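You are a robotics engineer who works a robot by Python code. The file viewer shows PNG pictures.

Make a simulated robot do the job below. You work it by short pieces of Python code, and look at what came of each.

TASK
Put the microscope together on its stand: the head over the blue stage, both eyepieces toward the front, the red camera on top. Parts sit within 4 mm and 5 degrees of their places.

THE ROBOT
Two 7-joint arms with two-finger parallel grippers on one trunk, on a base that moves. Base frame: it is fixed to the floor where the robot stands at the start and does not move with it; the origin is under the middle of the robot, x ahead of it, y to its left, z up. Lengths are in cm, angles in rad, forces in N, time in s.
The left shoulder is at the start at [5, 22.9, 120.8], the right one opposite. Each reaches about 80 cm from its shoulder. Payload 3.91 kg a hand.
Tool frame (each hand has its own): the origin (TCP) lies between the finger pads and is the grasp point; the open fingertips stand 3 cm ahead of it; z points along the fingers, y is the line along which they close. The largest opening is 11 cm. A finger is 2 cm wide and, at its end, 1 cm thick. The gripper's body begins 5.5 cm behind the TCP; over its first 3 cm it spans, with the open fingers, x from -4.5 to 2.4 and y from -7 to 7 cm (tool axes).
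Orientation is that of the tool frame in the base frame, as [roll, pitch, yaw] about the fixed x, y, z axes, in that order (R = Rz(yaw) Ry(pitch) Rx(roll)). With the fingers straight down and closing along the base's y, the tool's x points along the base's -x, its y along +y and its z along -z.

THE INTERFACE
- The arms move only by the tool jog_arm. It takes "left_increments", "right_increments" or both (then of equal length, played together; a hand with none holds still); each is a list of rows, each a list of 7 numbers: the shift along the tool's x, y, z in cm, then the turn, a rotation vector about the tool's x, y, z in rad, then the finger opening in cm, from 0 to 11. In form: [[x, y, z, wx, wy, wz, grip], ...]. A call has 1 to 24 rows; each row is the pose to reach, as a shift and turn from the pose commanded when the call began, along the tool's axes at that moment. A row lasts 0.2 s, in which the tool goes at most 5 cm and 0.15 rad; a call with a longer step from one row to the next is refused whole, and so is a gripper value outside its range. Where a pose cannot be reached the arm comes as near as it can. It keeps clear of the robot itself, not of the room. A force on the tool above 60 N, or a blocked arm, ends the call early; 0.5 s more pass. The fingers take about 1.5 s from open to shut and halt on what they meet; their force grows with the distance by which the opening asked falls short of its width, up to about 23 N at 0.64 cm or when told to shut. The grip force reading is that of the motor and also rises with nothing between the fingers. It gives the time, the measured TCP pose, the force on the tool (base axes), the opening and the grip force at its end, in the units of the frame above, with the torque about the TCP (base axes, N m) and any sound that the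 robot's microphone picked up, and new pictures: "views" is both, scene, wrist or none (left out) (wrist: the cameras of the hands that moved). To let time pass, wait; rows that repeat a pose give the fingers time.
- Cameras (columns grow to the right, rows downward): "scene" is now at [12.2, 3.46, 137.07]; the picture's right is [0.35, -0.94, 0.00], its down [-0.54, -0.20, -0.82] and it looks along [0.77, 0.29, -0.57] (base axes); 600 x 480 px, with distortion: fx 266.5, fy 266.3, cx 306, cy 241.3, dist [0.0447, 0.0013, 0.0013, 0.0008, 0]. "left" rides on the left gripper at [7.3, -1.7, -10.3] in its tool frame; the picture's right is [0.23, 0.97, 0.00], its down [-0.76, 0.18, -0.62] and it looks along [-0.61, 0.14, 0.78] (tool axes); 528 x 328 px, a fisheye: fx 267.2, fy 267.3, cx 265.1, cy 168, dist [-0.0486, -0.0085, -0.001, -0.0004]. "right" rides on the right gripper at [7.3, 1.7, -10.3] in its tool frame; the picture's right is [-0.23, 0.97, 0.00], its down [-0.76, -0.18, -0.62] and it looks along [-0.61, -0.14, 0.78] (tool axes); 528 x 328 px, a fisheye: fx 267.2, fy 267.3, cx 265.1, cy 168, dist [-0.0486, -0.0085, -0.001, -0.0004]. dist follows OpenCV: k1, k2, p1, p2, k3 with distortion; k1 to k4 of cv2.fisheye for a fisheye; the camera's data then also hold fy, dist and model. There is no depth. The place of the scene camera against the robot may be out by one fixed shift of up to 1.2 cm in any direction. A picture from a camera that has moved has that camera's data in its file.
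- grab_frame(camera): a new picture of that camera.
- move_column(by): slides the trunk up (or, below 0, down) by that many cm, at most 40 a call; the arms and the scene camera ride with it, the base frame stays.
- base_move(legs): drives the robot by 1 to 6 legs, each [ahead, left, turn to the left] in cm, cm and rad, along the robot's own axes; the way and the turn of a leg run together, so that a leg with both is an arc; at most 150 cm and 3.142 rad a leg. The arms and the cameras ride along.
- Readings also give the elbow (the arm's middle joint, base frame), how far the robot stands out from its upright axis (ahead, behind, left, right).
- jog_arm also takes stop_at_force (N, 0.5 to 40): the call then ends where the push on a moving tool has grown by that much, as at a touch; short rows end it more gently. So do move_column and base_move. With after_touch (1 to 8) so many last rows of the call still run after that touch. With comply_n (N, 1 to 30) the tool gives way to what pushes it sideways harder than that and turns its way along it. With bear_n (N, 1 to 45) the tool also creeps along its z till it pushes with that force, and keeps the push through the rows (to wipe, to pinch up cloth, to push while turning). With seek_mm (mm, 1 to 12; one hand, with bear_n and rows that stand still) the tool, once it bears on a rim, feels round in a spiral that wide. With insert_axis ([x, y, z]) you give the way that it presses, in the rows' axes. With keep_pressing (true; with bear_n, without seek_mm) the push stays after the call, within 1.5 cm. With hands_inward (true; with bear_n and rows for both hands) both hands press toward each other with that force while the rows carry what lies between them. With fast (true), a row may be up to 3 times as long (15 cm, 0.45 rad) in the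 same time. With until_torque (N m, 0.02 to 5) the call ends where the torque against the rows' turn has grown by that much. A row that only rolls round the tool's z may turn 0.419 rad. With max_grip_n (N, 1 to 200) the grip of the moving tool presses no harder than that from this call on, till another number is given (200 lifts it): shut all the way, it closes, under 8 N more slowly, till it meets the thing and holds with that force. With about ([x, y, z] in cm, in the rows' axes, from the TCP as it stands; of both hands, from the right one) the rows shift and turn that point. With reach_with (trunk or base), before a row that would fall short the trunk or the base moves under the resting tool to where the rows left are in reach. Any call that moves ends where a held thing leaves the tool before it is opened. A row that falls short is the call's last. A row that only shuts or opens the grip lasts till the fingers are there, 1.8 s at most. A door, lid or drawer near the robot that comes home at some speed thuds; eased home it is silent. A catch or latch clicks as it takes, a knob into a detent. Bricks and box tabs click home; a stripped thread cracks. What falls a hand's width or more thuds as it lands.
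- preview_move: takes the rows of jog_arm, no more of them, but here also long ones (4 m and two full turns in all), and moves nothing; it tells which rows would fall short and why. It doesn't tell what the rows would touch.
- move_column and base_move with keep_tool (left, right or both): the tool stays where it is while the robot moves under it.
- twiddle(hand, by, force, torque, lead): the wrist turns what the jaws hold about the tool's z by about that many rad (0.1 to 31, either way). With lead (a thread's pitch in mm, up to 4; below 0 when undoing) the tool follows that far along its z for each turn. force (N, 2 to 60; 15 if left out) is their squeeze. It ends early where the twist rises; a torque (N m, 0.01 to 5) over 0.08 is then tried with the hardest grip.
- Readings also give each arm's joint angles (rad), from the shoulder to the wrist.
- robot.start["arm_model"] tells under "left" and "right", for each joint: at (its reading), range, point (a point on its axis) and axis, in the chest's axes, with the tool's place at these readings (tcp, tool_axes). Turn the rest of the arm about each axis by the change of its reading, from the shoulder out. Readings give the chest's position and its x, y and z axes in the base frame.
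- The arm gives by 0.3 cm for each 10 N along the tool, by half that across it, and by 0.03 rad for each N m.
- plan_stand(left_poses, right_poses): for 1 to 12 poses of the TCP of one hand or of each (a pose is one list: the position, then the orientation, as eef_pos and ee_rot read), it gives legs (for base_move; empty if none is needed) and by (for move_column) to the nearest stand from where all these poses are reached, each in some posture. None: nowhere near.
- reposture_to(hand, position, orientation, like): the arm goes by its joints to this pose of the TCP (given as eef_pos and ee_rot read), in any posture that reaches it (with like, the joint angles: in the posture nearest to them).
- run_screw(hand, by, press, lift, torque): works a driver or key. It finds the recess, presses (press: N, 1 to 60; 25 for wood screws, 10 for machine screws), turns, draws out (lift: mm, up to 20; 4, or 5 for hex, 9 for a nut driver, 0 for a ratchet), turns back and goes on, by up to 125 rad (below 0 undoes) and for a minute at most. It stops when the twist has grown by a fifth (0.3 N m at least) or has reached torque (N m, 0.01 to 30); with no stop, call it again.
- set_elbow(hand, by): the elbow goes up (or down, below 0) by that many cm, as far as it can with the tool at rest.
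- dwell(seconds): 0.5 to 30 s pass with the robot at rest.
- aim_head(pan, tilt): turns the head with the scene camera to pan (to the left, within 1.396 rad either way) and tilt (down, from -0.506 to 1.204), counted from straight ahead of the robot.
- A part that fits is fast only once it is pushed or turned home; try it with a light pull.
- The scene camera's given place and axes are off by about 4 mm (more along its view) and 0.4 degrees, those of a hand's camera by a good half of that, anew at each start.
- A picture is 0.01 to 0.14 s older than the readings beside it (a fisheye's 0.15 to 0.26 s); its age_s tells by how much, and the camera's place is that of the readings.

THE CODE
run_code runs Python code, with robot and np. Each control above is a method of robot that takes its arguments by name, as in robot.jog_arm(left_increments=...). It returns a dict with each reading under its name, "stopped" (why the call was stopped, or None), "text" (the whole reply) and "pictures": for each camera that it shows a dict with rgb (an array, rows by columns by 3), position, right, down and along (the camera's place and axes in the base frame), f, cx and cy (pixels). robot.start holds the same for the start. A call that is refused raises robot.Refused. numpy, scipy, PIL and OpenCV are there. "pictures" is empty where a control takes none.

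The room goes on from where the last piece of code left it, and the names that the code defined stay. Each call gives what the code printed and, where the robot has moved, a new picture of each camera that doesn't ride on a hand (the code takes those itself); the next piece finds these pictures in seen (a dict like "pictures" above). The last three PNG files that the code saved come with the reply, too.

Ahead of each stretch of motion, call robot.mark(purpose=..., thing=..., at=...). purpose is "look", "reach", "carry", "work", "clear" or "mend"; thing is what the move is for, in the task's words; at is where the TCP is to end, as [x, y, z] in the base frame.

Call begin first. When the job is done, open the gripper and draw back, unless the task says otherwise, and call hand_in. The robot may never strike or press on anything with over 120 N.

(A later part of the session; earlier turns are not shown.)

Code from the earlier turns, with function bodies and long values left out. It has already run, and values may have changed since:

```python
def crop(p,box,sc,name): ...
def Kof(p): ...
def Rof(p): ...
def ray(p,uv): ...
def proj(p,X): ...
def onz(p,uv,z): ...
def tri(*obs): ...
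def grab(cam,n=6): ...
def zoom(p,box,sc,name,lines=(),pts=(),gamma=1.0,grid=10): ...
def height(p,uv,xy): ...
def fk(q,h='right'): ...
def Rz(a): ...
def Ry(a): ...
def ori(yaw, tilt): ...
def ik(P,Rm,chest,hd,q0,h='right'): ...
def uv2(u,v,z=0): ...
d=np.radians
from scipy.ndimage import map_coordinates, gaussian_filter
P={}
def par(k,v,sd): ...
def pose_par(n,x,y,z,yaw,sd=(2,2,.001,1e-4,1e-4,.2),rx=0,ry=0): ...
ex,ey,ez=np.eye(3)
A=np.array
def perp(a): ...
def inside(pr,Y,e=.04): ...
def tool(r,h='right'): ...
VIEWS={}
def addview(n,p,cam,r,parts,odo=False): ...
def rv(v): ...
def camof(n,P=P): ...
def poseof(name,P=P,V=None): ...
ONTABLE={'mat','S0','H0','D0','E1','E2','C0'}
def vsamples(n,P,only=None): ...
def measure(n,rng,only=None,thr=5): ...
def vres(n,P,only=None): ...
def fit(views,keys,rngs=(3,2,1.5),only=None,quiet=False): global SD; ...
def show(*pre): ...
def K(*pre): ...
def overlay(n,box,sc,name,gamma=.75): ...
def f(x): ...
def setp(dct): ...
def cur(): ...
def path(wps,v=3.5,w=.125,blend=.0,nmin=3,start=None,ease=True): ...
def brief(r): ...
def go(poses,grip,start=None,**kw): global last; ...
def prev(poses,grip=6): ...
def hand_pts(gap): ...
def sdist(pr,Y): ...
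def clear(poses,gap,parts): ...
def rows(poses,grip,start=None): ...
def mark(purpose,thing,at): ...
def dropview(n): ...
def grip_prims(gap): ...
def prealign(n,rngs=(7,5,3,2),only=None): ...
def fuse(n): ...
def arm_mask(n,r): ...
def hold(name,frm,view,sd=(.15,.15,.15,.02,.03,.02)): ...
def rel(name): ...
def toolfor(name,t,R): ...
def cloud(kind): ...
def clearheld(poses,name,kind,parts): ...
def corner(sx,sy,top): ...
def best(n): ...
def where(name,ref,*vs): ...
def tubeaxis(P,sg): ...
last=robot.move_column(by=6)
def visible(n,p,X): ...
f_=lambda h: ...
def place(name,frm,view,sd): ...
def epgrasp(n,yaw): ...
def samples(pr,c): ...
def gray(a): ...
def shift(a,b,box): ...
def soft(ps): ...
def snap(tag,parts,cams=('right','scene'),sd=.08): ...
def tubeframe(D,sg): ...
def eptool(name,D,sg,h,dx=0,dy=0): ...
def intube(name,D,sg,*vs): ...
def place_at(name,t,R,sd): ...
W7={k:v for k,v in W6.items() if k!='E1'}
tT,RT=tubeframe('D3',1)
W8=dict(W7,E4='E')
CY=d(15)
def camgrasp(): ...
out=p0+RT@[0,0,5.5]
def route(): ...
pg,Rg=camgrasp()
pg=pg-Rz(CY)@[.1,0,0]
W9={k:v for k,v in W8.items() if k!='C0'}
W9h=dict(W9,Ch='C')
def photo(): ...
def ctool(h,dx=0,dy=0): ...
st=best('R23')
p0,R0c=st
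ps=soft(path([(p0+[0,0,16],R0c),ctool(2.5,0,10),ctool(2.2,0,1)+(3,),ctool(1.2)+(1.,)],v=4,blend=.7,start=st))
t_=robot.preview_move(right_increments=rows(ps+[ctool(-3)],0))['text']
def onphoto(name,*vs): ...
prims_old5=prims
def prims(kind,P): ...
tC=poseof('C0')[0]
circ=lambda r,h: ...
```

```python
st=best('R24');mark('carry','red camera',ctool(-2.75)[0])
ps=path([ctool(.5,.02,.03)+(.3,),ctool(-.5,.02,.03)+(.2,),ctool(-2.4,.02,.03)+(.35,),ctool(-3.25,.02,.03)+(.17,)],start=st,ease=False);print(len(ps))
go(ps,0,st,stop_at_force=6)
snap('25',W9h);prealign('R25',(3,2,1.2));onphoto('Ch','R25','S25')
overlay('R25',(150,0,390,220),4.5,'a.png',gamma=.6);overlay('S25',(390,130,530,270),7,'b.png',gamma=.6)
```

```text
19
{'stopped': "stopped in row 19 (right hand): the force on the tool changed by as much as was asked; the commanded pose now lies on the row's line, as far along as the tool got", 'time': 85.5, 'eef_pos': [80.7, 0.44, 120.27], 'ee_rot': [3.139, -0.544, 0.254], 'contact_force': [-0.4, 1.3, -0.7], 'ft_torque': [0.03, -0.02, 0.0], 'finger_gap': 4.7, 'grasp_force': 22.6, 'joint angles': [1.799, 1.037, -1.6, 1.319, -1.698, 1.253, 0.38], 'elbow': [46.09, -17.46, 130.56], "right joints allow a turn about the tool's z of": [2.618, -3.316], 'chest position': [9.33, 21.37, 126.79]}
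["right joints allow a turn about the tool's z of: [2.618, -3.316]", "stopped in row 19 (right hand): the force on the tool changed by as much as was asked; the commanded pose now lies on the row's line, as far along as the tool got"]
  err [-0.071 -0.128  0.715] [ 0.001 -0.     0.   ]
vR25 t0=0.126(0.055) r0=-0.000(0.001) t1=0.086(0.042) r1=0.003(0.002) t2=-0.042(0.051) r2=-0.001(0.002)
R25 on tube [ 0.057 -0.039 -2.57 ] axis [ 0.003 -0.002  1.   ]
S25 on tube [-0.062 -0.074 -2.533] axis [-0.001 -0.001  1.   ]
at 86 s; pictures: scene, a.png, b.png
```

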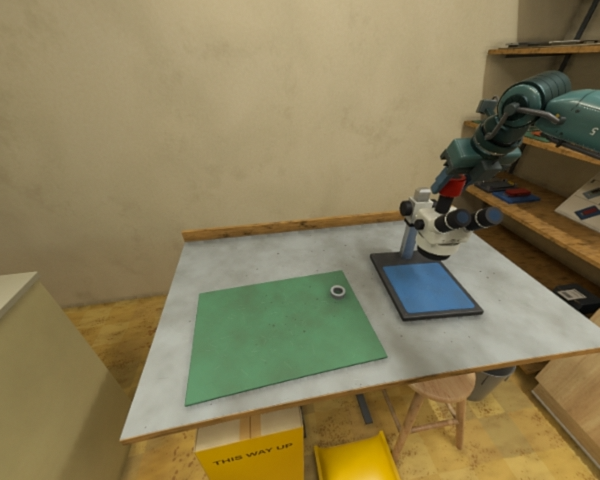

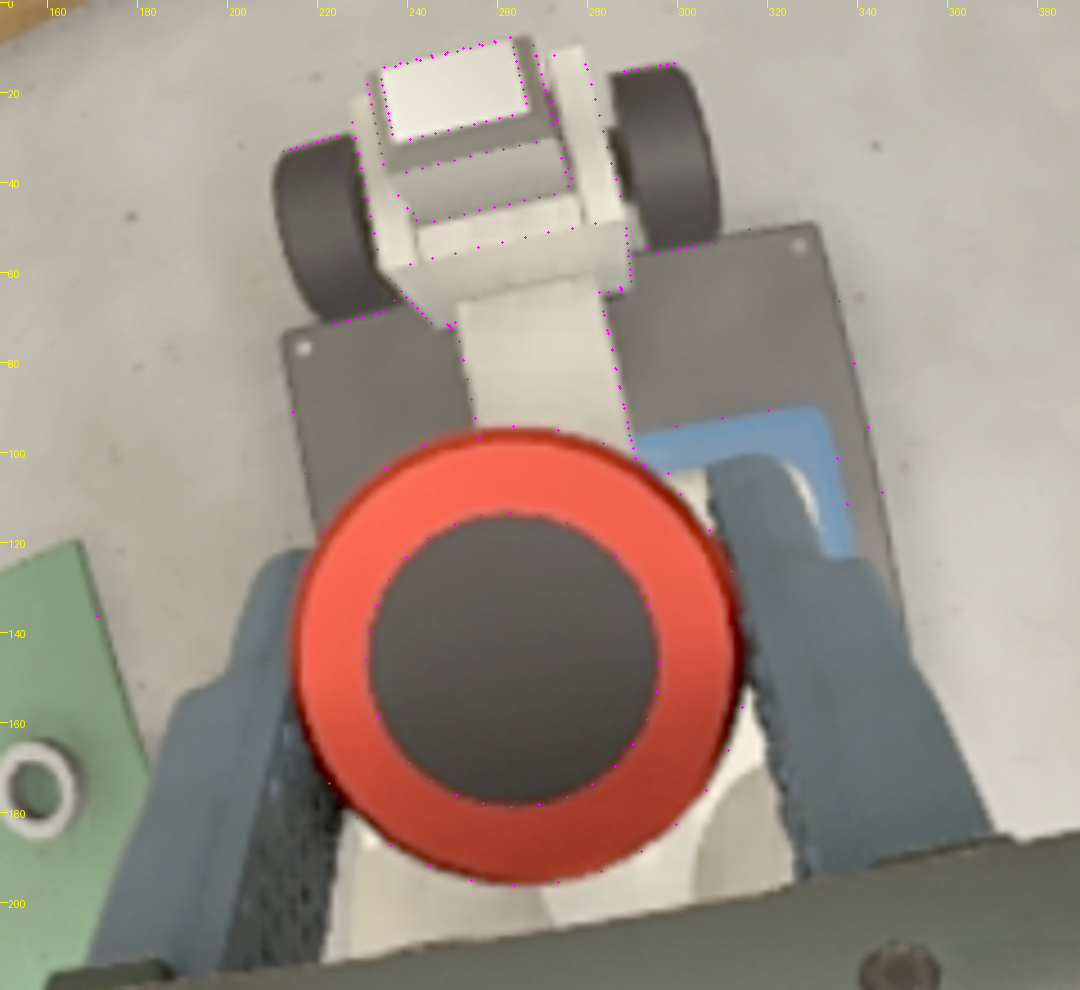

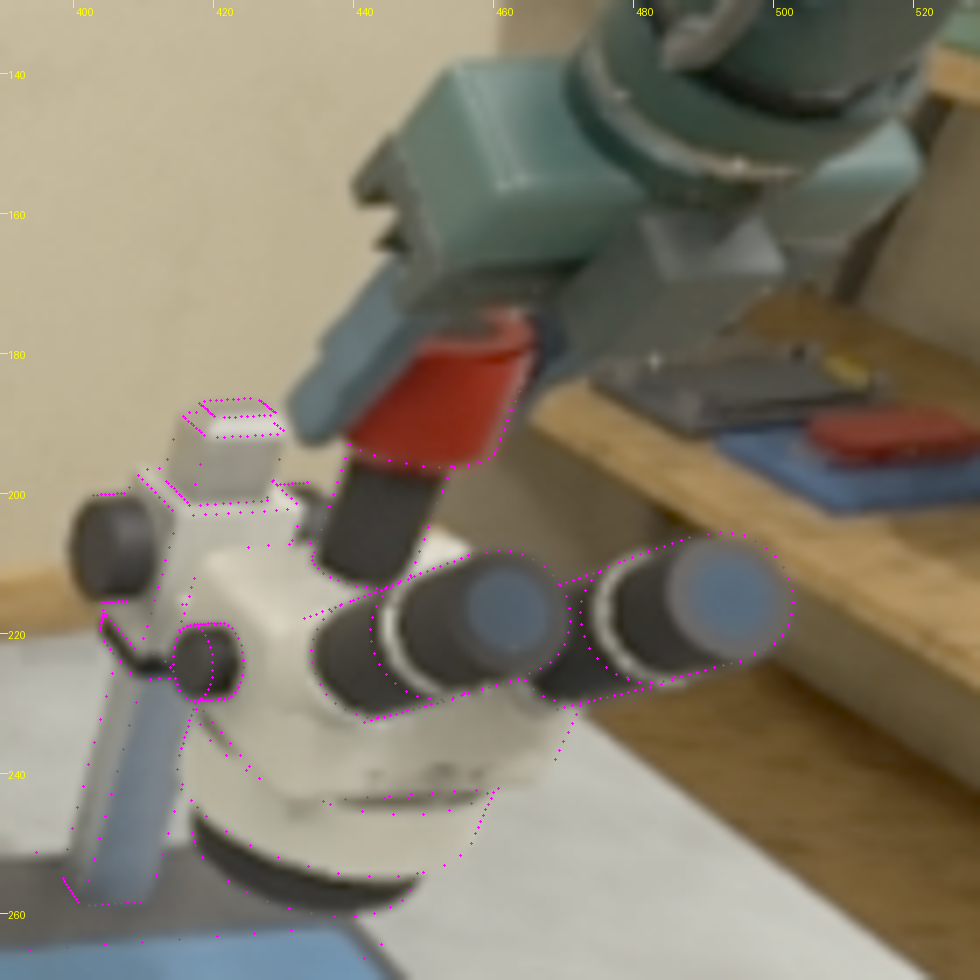

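```python
t,R=poseof('Ch',P,VIEWS['R25']);place_at('C2',t,R,(.2,.2,.3,.03,.03,1e-4))
pose_par('D5',P['D4.x'],P['D4.y'],P['D4.z'],P['D4.yaw'],sd=(.2,.2,.2,.02,.02,.04),rx=P['D4.rx'],ry=P['D4.ry'])
WF=dict(mat='M',S0='S',H3='H',D5='D',C2='N')
for a,b in(('E3','E5'),('E4','E6')): place_at(b,*poseof(a),(.2,.2,.2,.03,.03,1e-4));WF[b]='E'
p0,R0c=cur();yS=P['S0.yaw'];end=p0+Rz(yS)@[-21,-2,10]
def route(): return soft(path([(p0+Rz(yS)@[-3,0,6.5],R0c,2.2),(end,ori(yS,d(65)))],v=3.5,blend=.6))
ps=route();clear(ps,7,WF);clear(ps[-1:],7,WF)
t_=robot.preview_move(right_increments=rows(ps,7))['text'];print(t_);assert 'every row' in t_
mark('clear','red camera',end)
go([(p0,R0c)],6.5)
go(route(),7)
snap('26',WF);fit(list(VIEWS),list(P),rngs=(3,2,1.5,1.2),quiet=True)
print('collar top',P['S.c1'],'ring d,h',P['H.d'],P['H.rh'],'foot',P['D.fh'],'stage centre',-(P['S.bf']+P['S.bb'])/2)
where('H3','S0','R26');where('D5','H3','R26');where('D5','S0','R26');intube('E5','D5',-1,'R26');intube('E6','D5',1,'R26');where('C2','D5','R26');print(P['D.px'],P['D.pt'])
zoom(VIEWS['R26']['p'],(180,20,380,200),5.5,'a.png',gamma=.7,grid=0);zoom(VIEWS['S26']['p'],(360,150,530,330),5.5,'b.png',gamma=.7,grid=0);overlay('R26',(180,20,380,200),5.5,'c.png',gamma=.7)
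```

```text
clearance body,fingers {'S0': [16.55, 9.04], 'H3': [16.17, 10.15], 'D5': [7.25, 2.1], 'C2': [5.01, 1.1], 'E5': [5.11, 6.07], 'E6': [5.22, 6.03], 'mat': 27.32}
clearance body,fingers {'S0': [39.6, 31.12], 'H3': [30.49, 24.35], 'D5': [24.32, 17.15], 'C2': [26.85, 18.4], 'E5': [21.01, 13.92], 'E6': [21.12, 13.89], 'mat': 37.28}
every row is in reach
{'stopped': None, 'time': 86.2, 'eef_pos': [80.7, 0.44, 120.27], 'ee_rot': [3.139, -0.544, 0.254], 'contact_force': [-0.6, -0.3, 1.4], 'mean force': [0.36, -0.16, 0.11], 'ft_torque': [0.02, 0.0, -0.05], 'finger_gap': 6.49, 'grasp_force': 0.0, 'joint angles': [1.799, 1.037, -1.6, 1.319, -1.698, 1.253, 0.38], 'elbow': [46.09, -17.46, 130.56], "right joints allow a turn about the tool's z of": [2.618, -3.316], 'chest position': [9.34, 21.37, 126.8]}
["right joints allow a turn about the tool's z of: [2.618, -3.316]"]
  err [0. 0. 0.] [0. 0. 0.]
{'stopped': None, 'time': 88.7, 'eef_pos': [60.8, -6.73, 130.27], 'ee_rot': [-3.138, -1.136, 0.248], 'contact_force': [0.0, 0.0, 0.5], 'ft_torque': [-0.02, -0.04, 0.02], 'finger_gap': 7.01, 'grasp_force': 0.0, 'joint angles': [2.019, 1.871, -1.463, 2.32, -1.895, 1.077, 0.599], 'elbow': [25.26, -29.48, 123.76], "right joints allow a turn about the tool's z of": [2.443, -3.665], 'chest position': [9.34, 21.36, 126.82]}
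["right joints allow a turn about the tool's z of: [2.443, -3.665]"]
  err [-0.057 -0.011  0.   ] [ 0.002 -0.001 -0.   ]
collar top 14.761627523252397 ring d,h 11.12926017019471 2.5425785735632127 foot 5.186875387455256 stage centre -12.239052164180816
R26 [ 0.032 -0.028 14.79 ] [ 0.001 -0.017 -0.001]
R26 [-11.131  -0.01   -2.539] [-0.007 -0.008 -0.001]
R26 [-11.054  -0.029  12.062] [-0.007 -0.025 -0.001]
R26 in tube [ 0.053  0.004 -1.979] axis [ 0.028 -0.005  1.   ]
R26 in tube [-0.008  0.036 -2.32 ] axis [ 0.028 -0.006  1.   ]
R26 [ 1.997 -0.064 12.386] [ 0.003 -0.005  0.   ]
1.9838782203936078 14.92680547508806
at 89 s; pictures: scene, a.png, b.png, c.png
```

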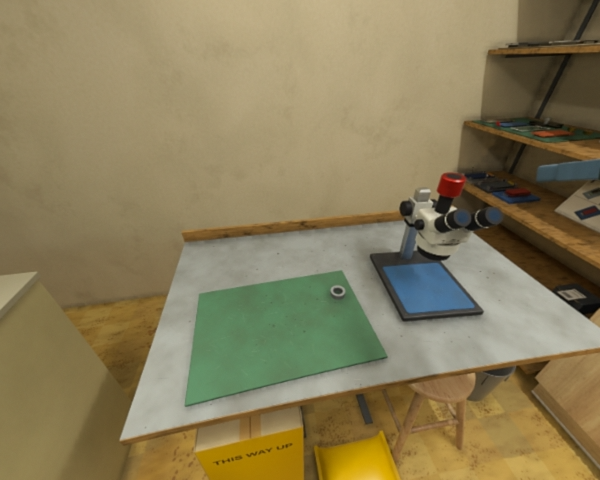

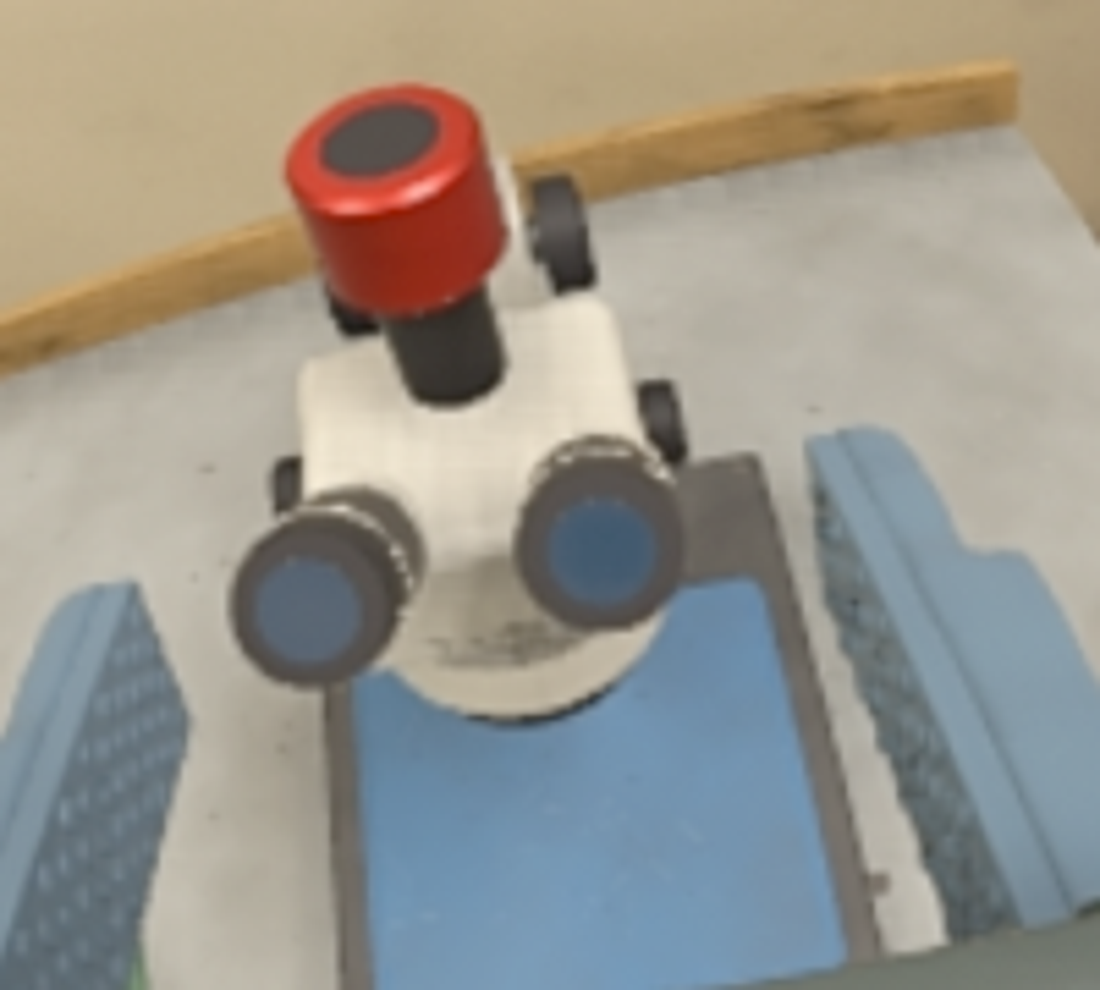

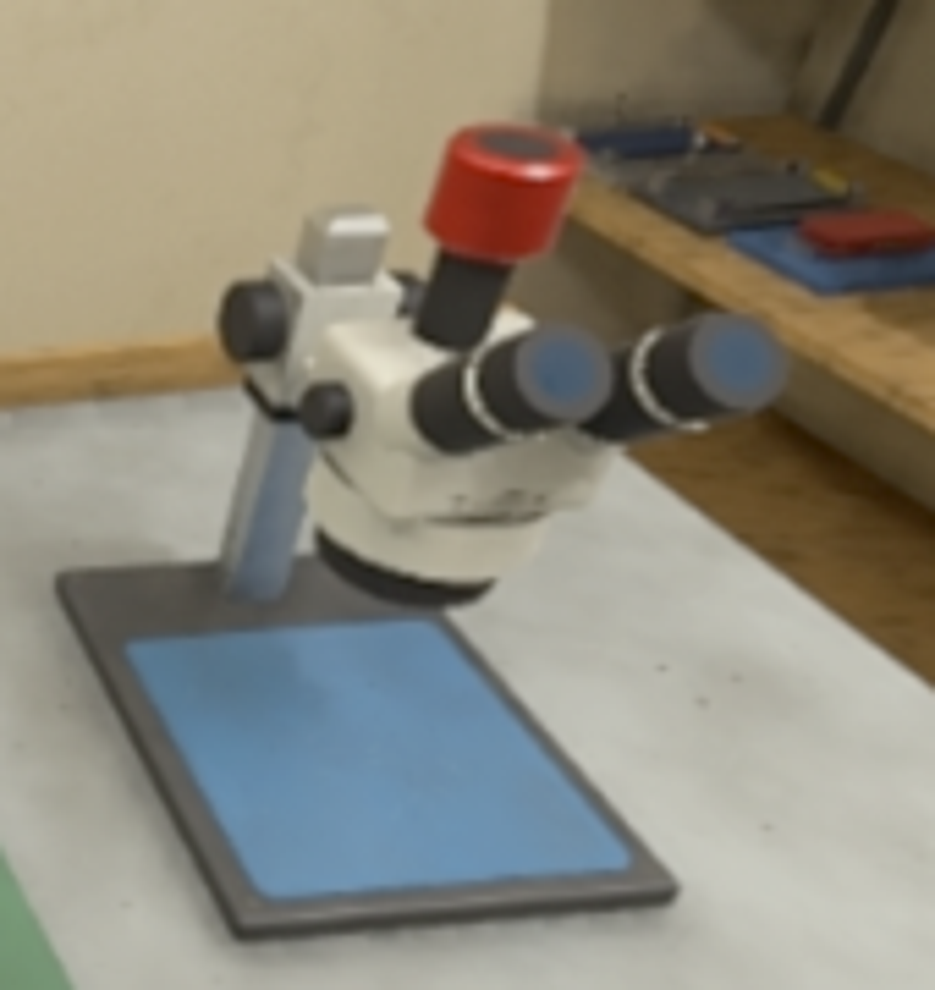

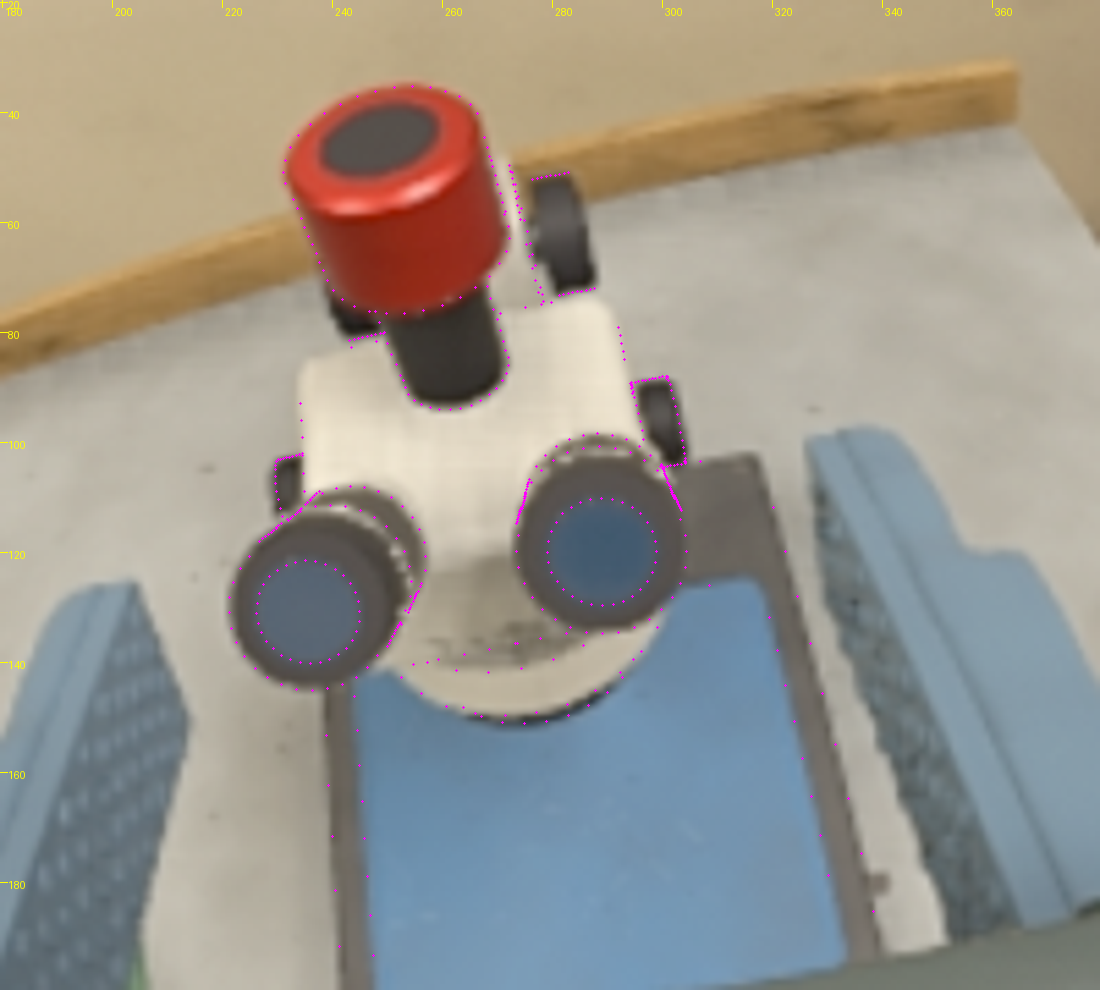

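```python
show('E5','E6')
for a in('S24','S25'): print(a,'shift right',shift(VIEWS[a]['p']['rgb'],VIEWS['S26']['p']['rgb'],(473,205,505,230)),'left',shift(VIEWS[a]['p']['rgb'],VIEWS['S26']['p']['rgb'],(442,210,472,232)))
def band(view,t,R,hs,r=1.78):
    c=camof(view);g=gray(c['rgb']);w=R.T@(c['position']-t);a0=np.arctan2(w[1],w[0]);an=a0+np.linspace(-.7,.7,25);v=[]
    for h in hs:
        uv=proj(c,t+np.c_[r*np.cos(an),r*np.sin(an),np.full(25,h)]@R.T);v.append(map_coordinates(g,[uv[:,1],uv[:,0]],order=3).mean())
    return round(float(hs[int(np.argmax(v))]),2)
hs=np.arange(-.5,1.8,.02)
for v,n in(('R2','E2'),('R2','E1'),('R14','E1'),('S11','E2'),('S11','E1')):
    t,R=poseof(n);print('on mat: band above shoulder',v,n,band(v,t+[0,0,P['E.bh']],R,hs[hs>.1]))
for v,D_,sg in(('R21','D3',-1),('R20','D3',-1),('S24','D4',-1),('S24','D4',1),('S26','D5',-1),('S26','D5',1),('S26','D3',-1),('S26','D3',1)):
    print('band above tube mouth',v,D_,'right' if sg<0 else 'left',band(v,*tubeframe(D_,sg),hs))
overlay('S26',(425,195,510,240),13,'a.png',gamma=.5);zoom(VIEWS['S26']['p'],(425,195,510,240),13,'b.png',gamma=.5);zoom(VIEWS['R21']['p'],(320,70,420,160),10,'c.png',gamma=.5)
```

```text
E5 x=75.771(0.079) y=-3.955(0.065) z=113.818(0.068) rx=-0.003(0.015) ry=-0.810(0.013)
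E6 x=74.437(0.069) y=2.130(0.063) z=113.502(0.066) rx=0.005(0.015) ry=-0.809(0.013)
S24 shift right [-0.018  0.077] left [0.071 0.306]
S25 shift right [-0.073  0.041] left [-0.014  0.38 ]
on mat: band above shoulder R2 E2 0.8
on mat: band above shoulder R2 E1 0.86
on mat: band above shoulder R14 E1 0.76
on mat: band above shoulder S11 E2 0.92
on mat: band above shoulder S11 E1 0.88
band above tube mouth R21 D3 right 0.66
band above tube mouth R20 D3 right 0.46
band above tube mouth S24 D4 right 0.86
band above tube mouth S24 D4 left 0.8
band above tube mouth S26 D5 right 0.88
band above tube mouth S26 D5 left 0.86
band above tube mouth S26 D3 right 0.88
band above tube mouth S26 D3 left 0.86
at 89 s; pictures: a.png, b.png, c.png
```

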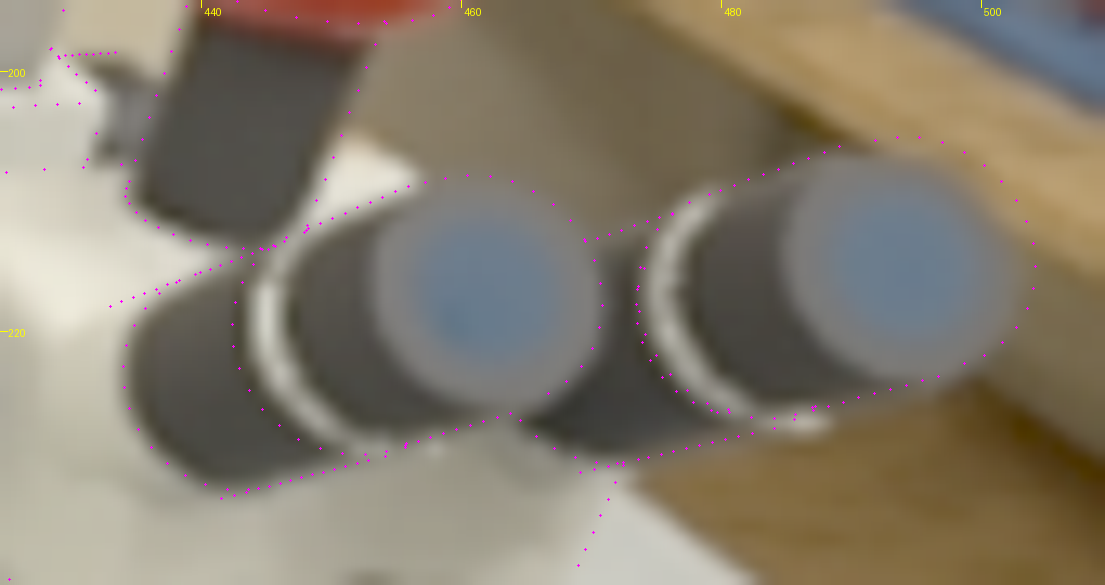

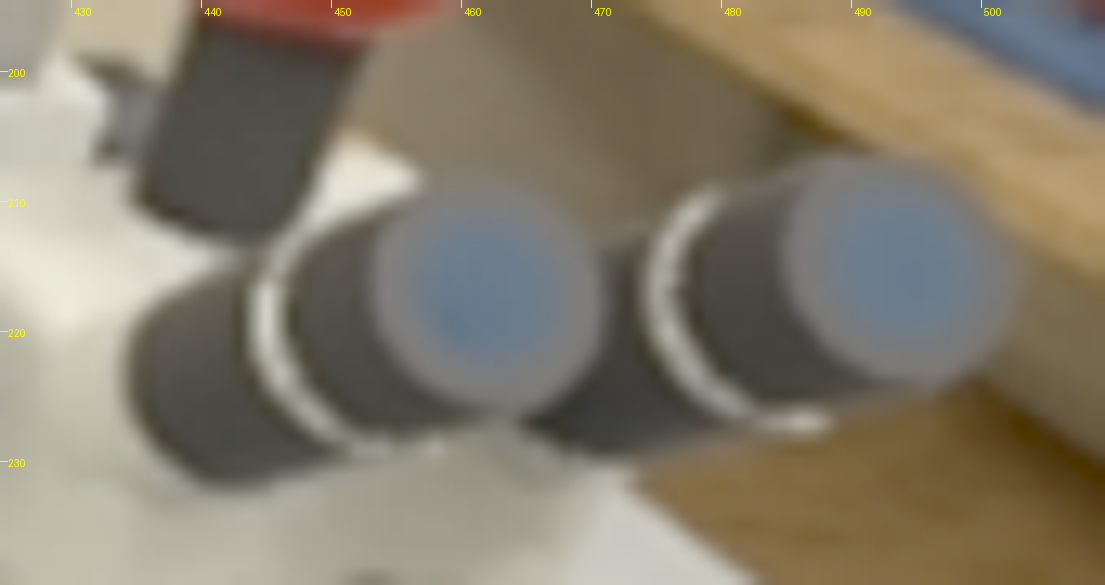

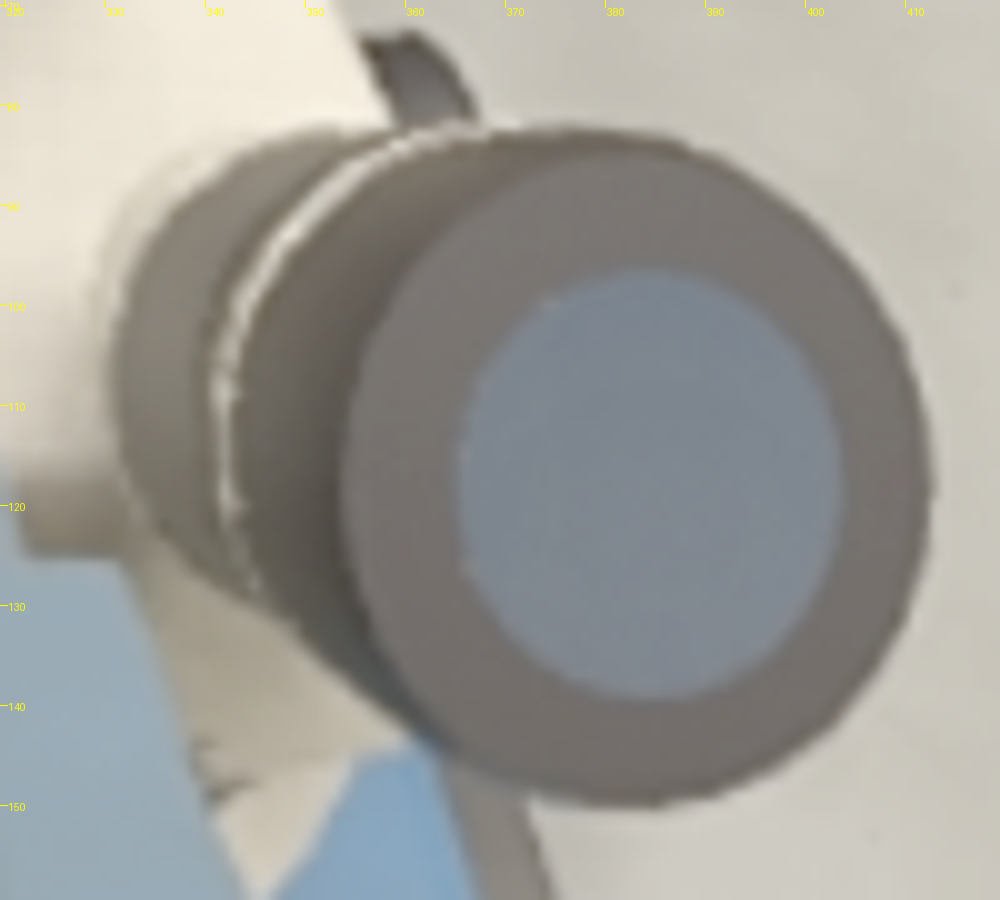

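Request:
hand_in()

```text
Handed in.
```

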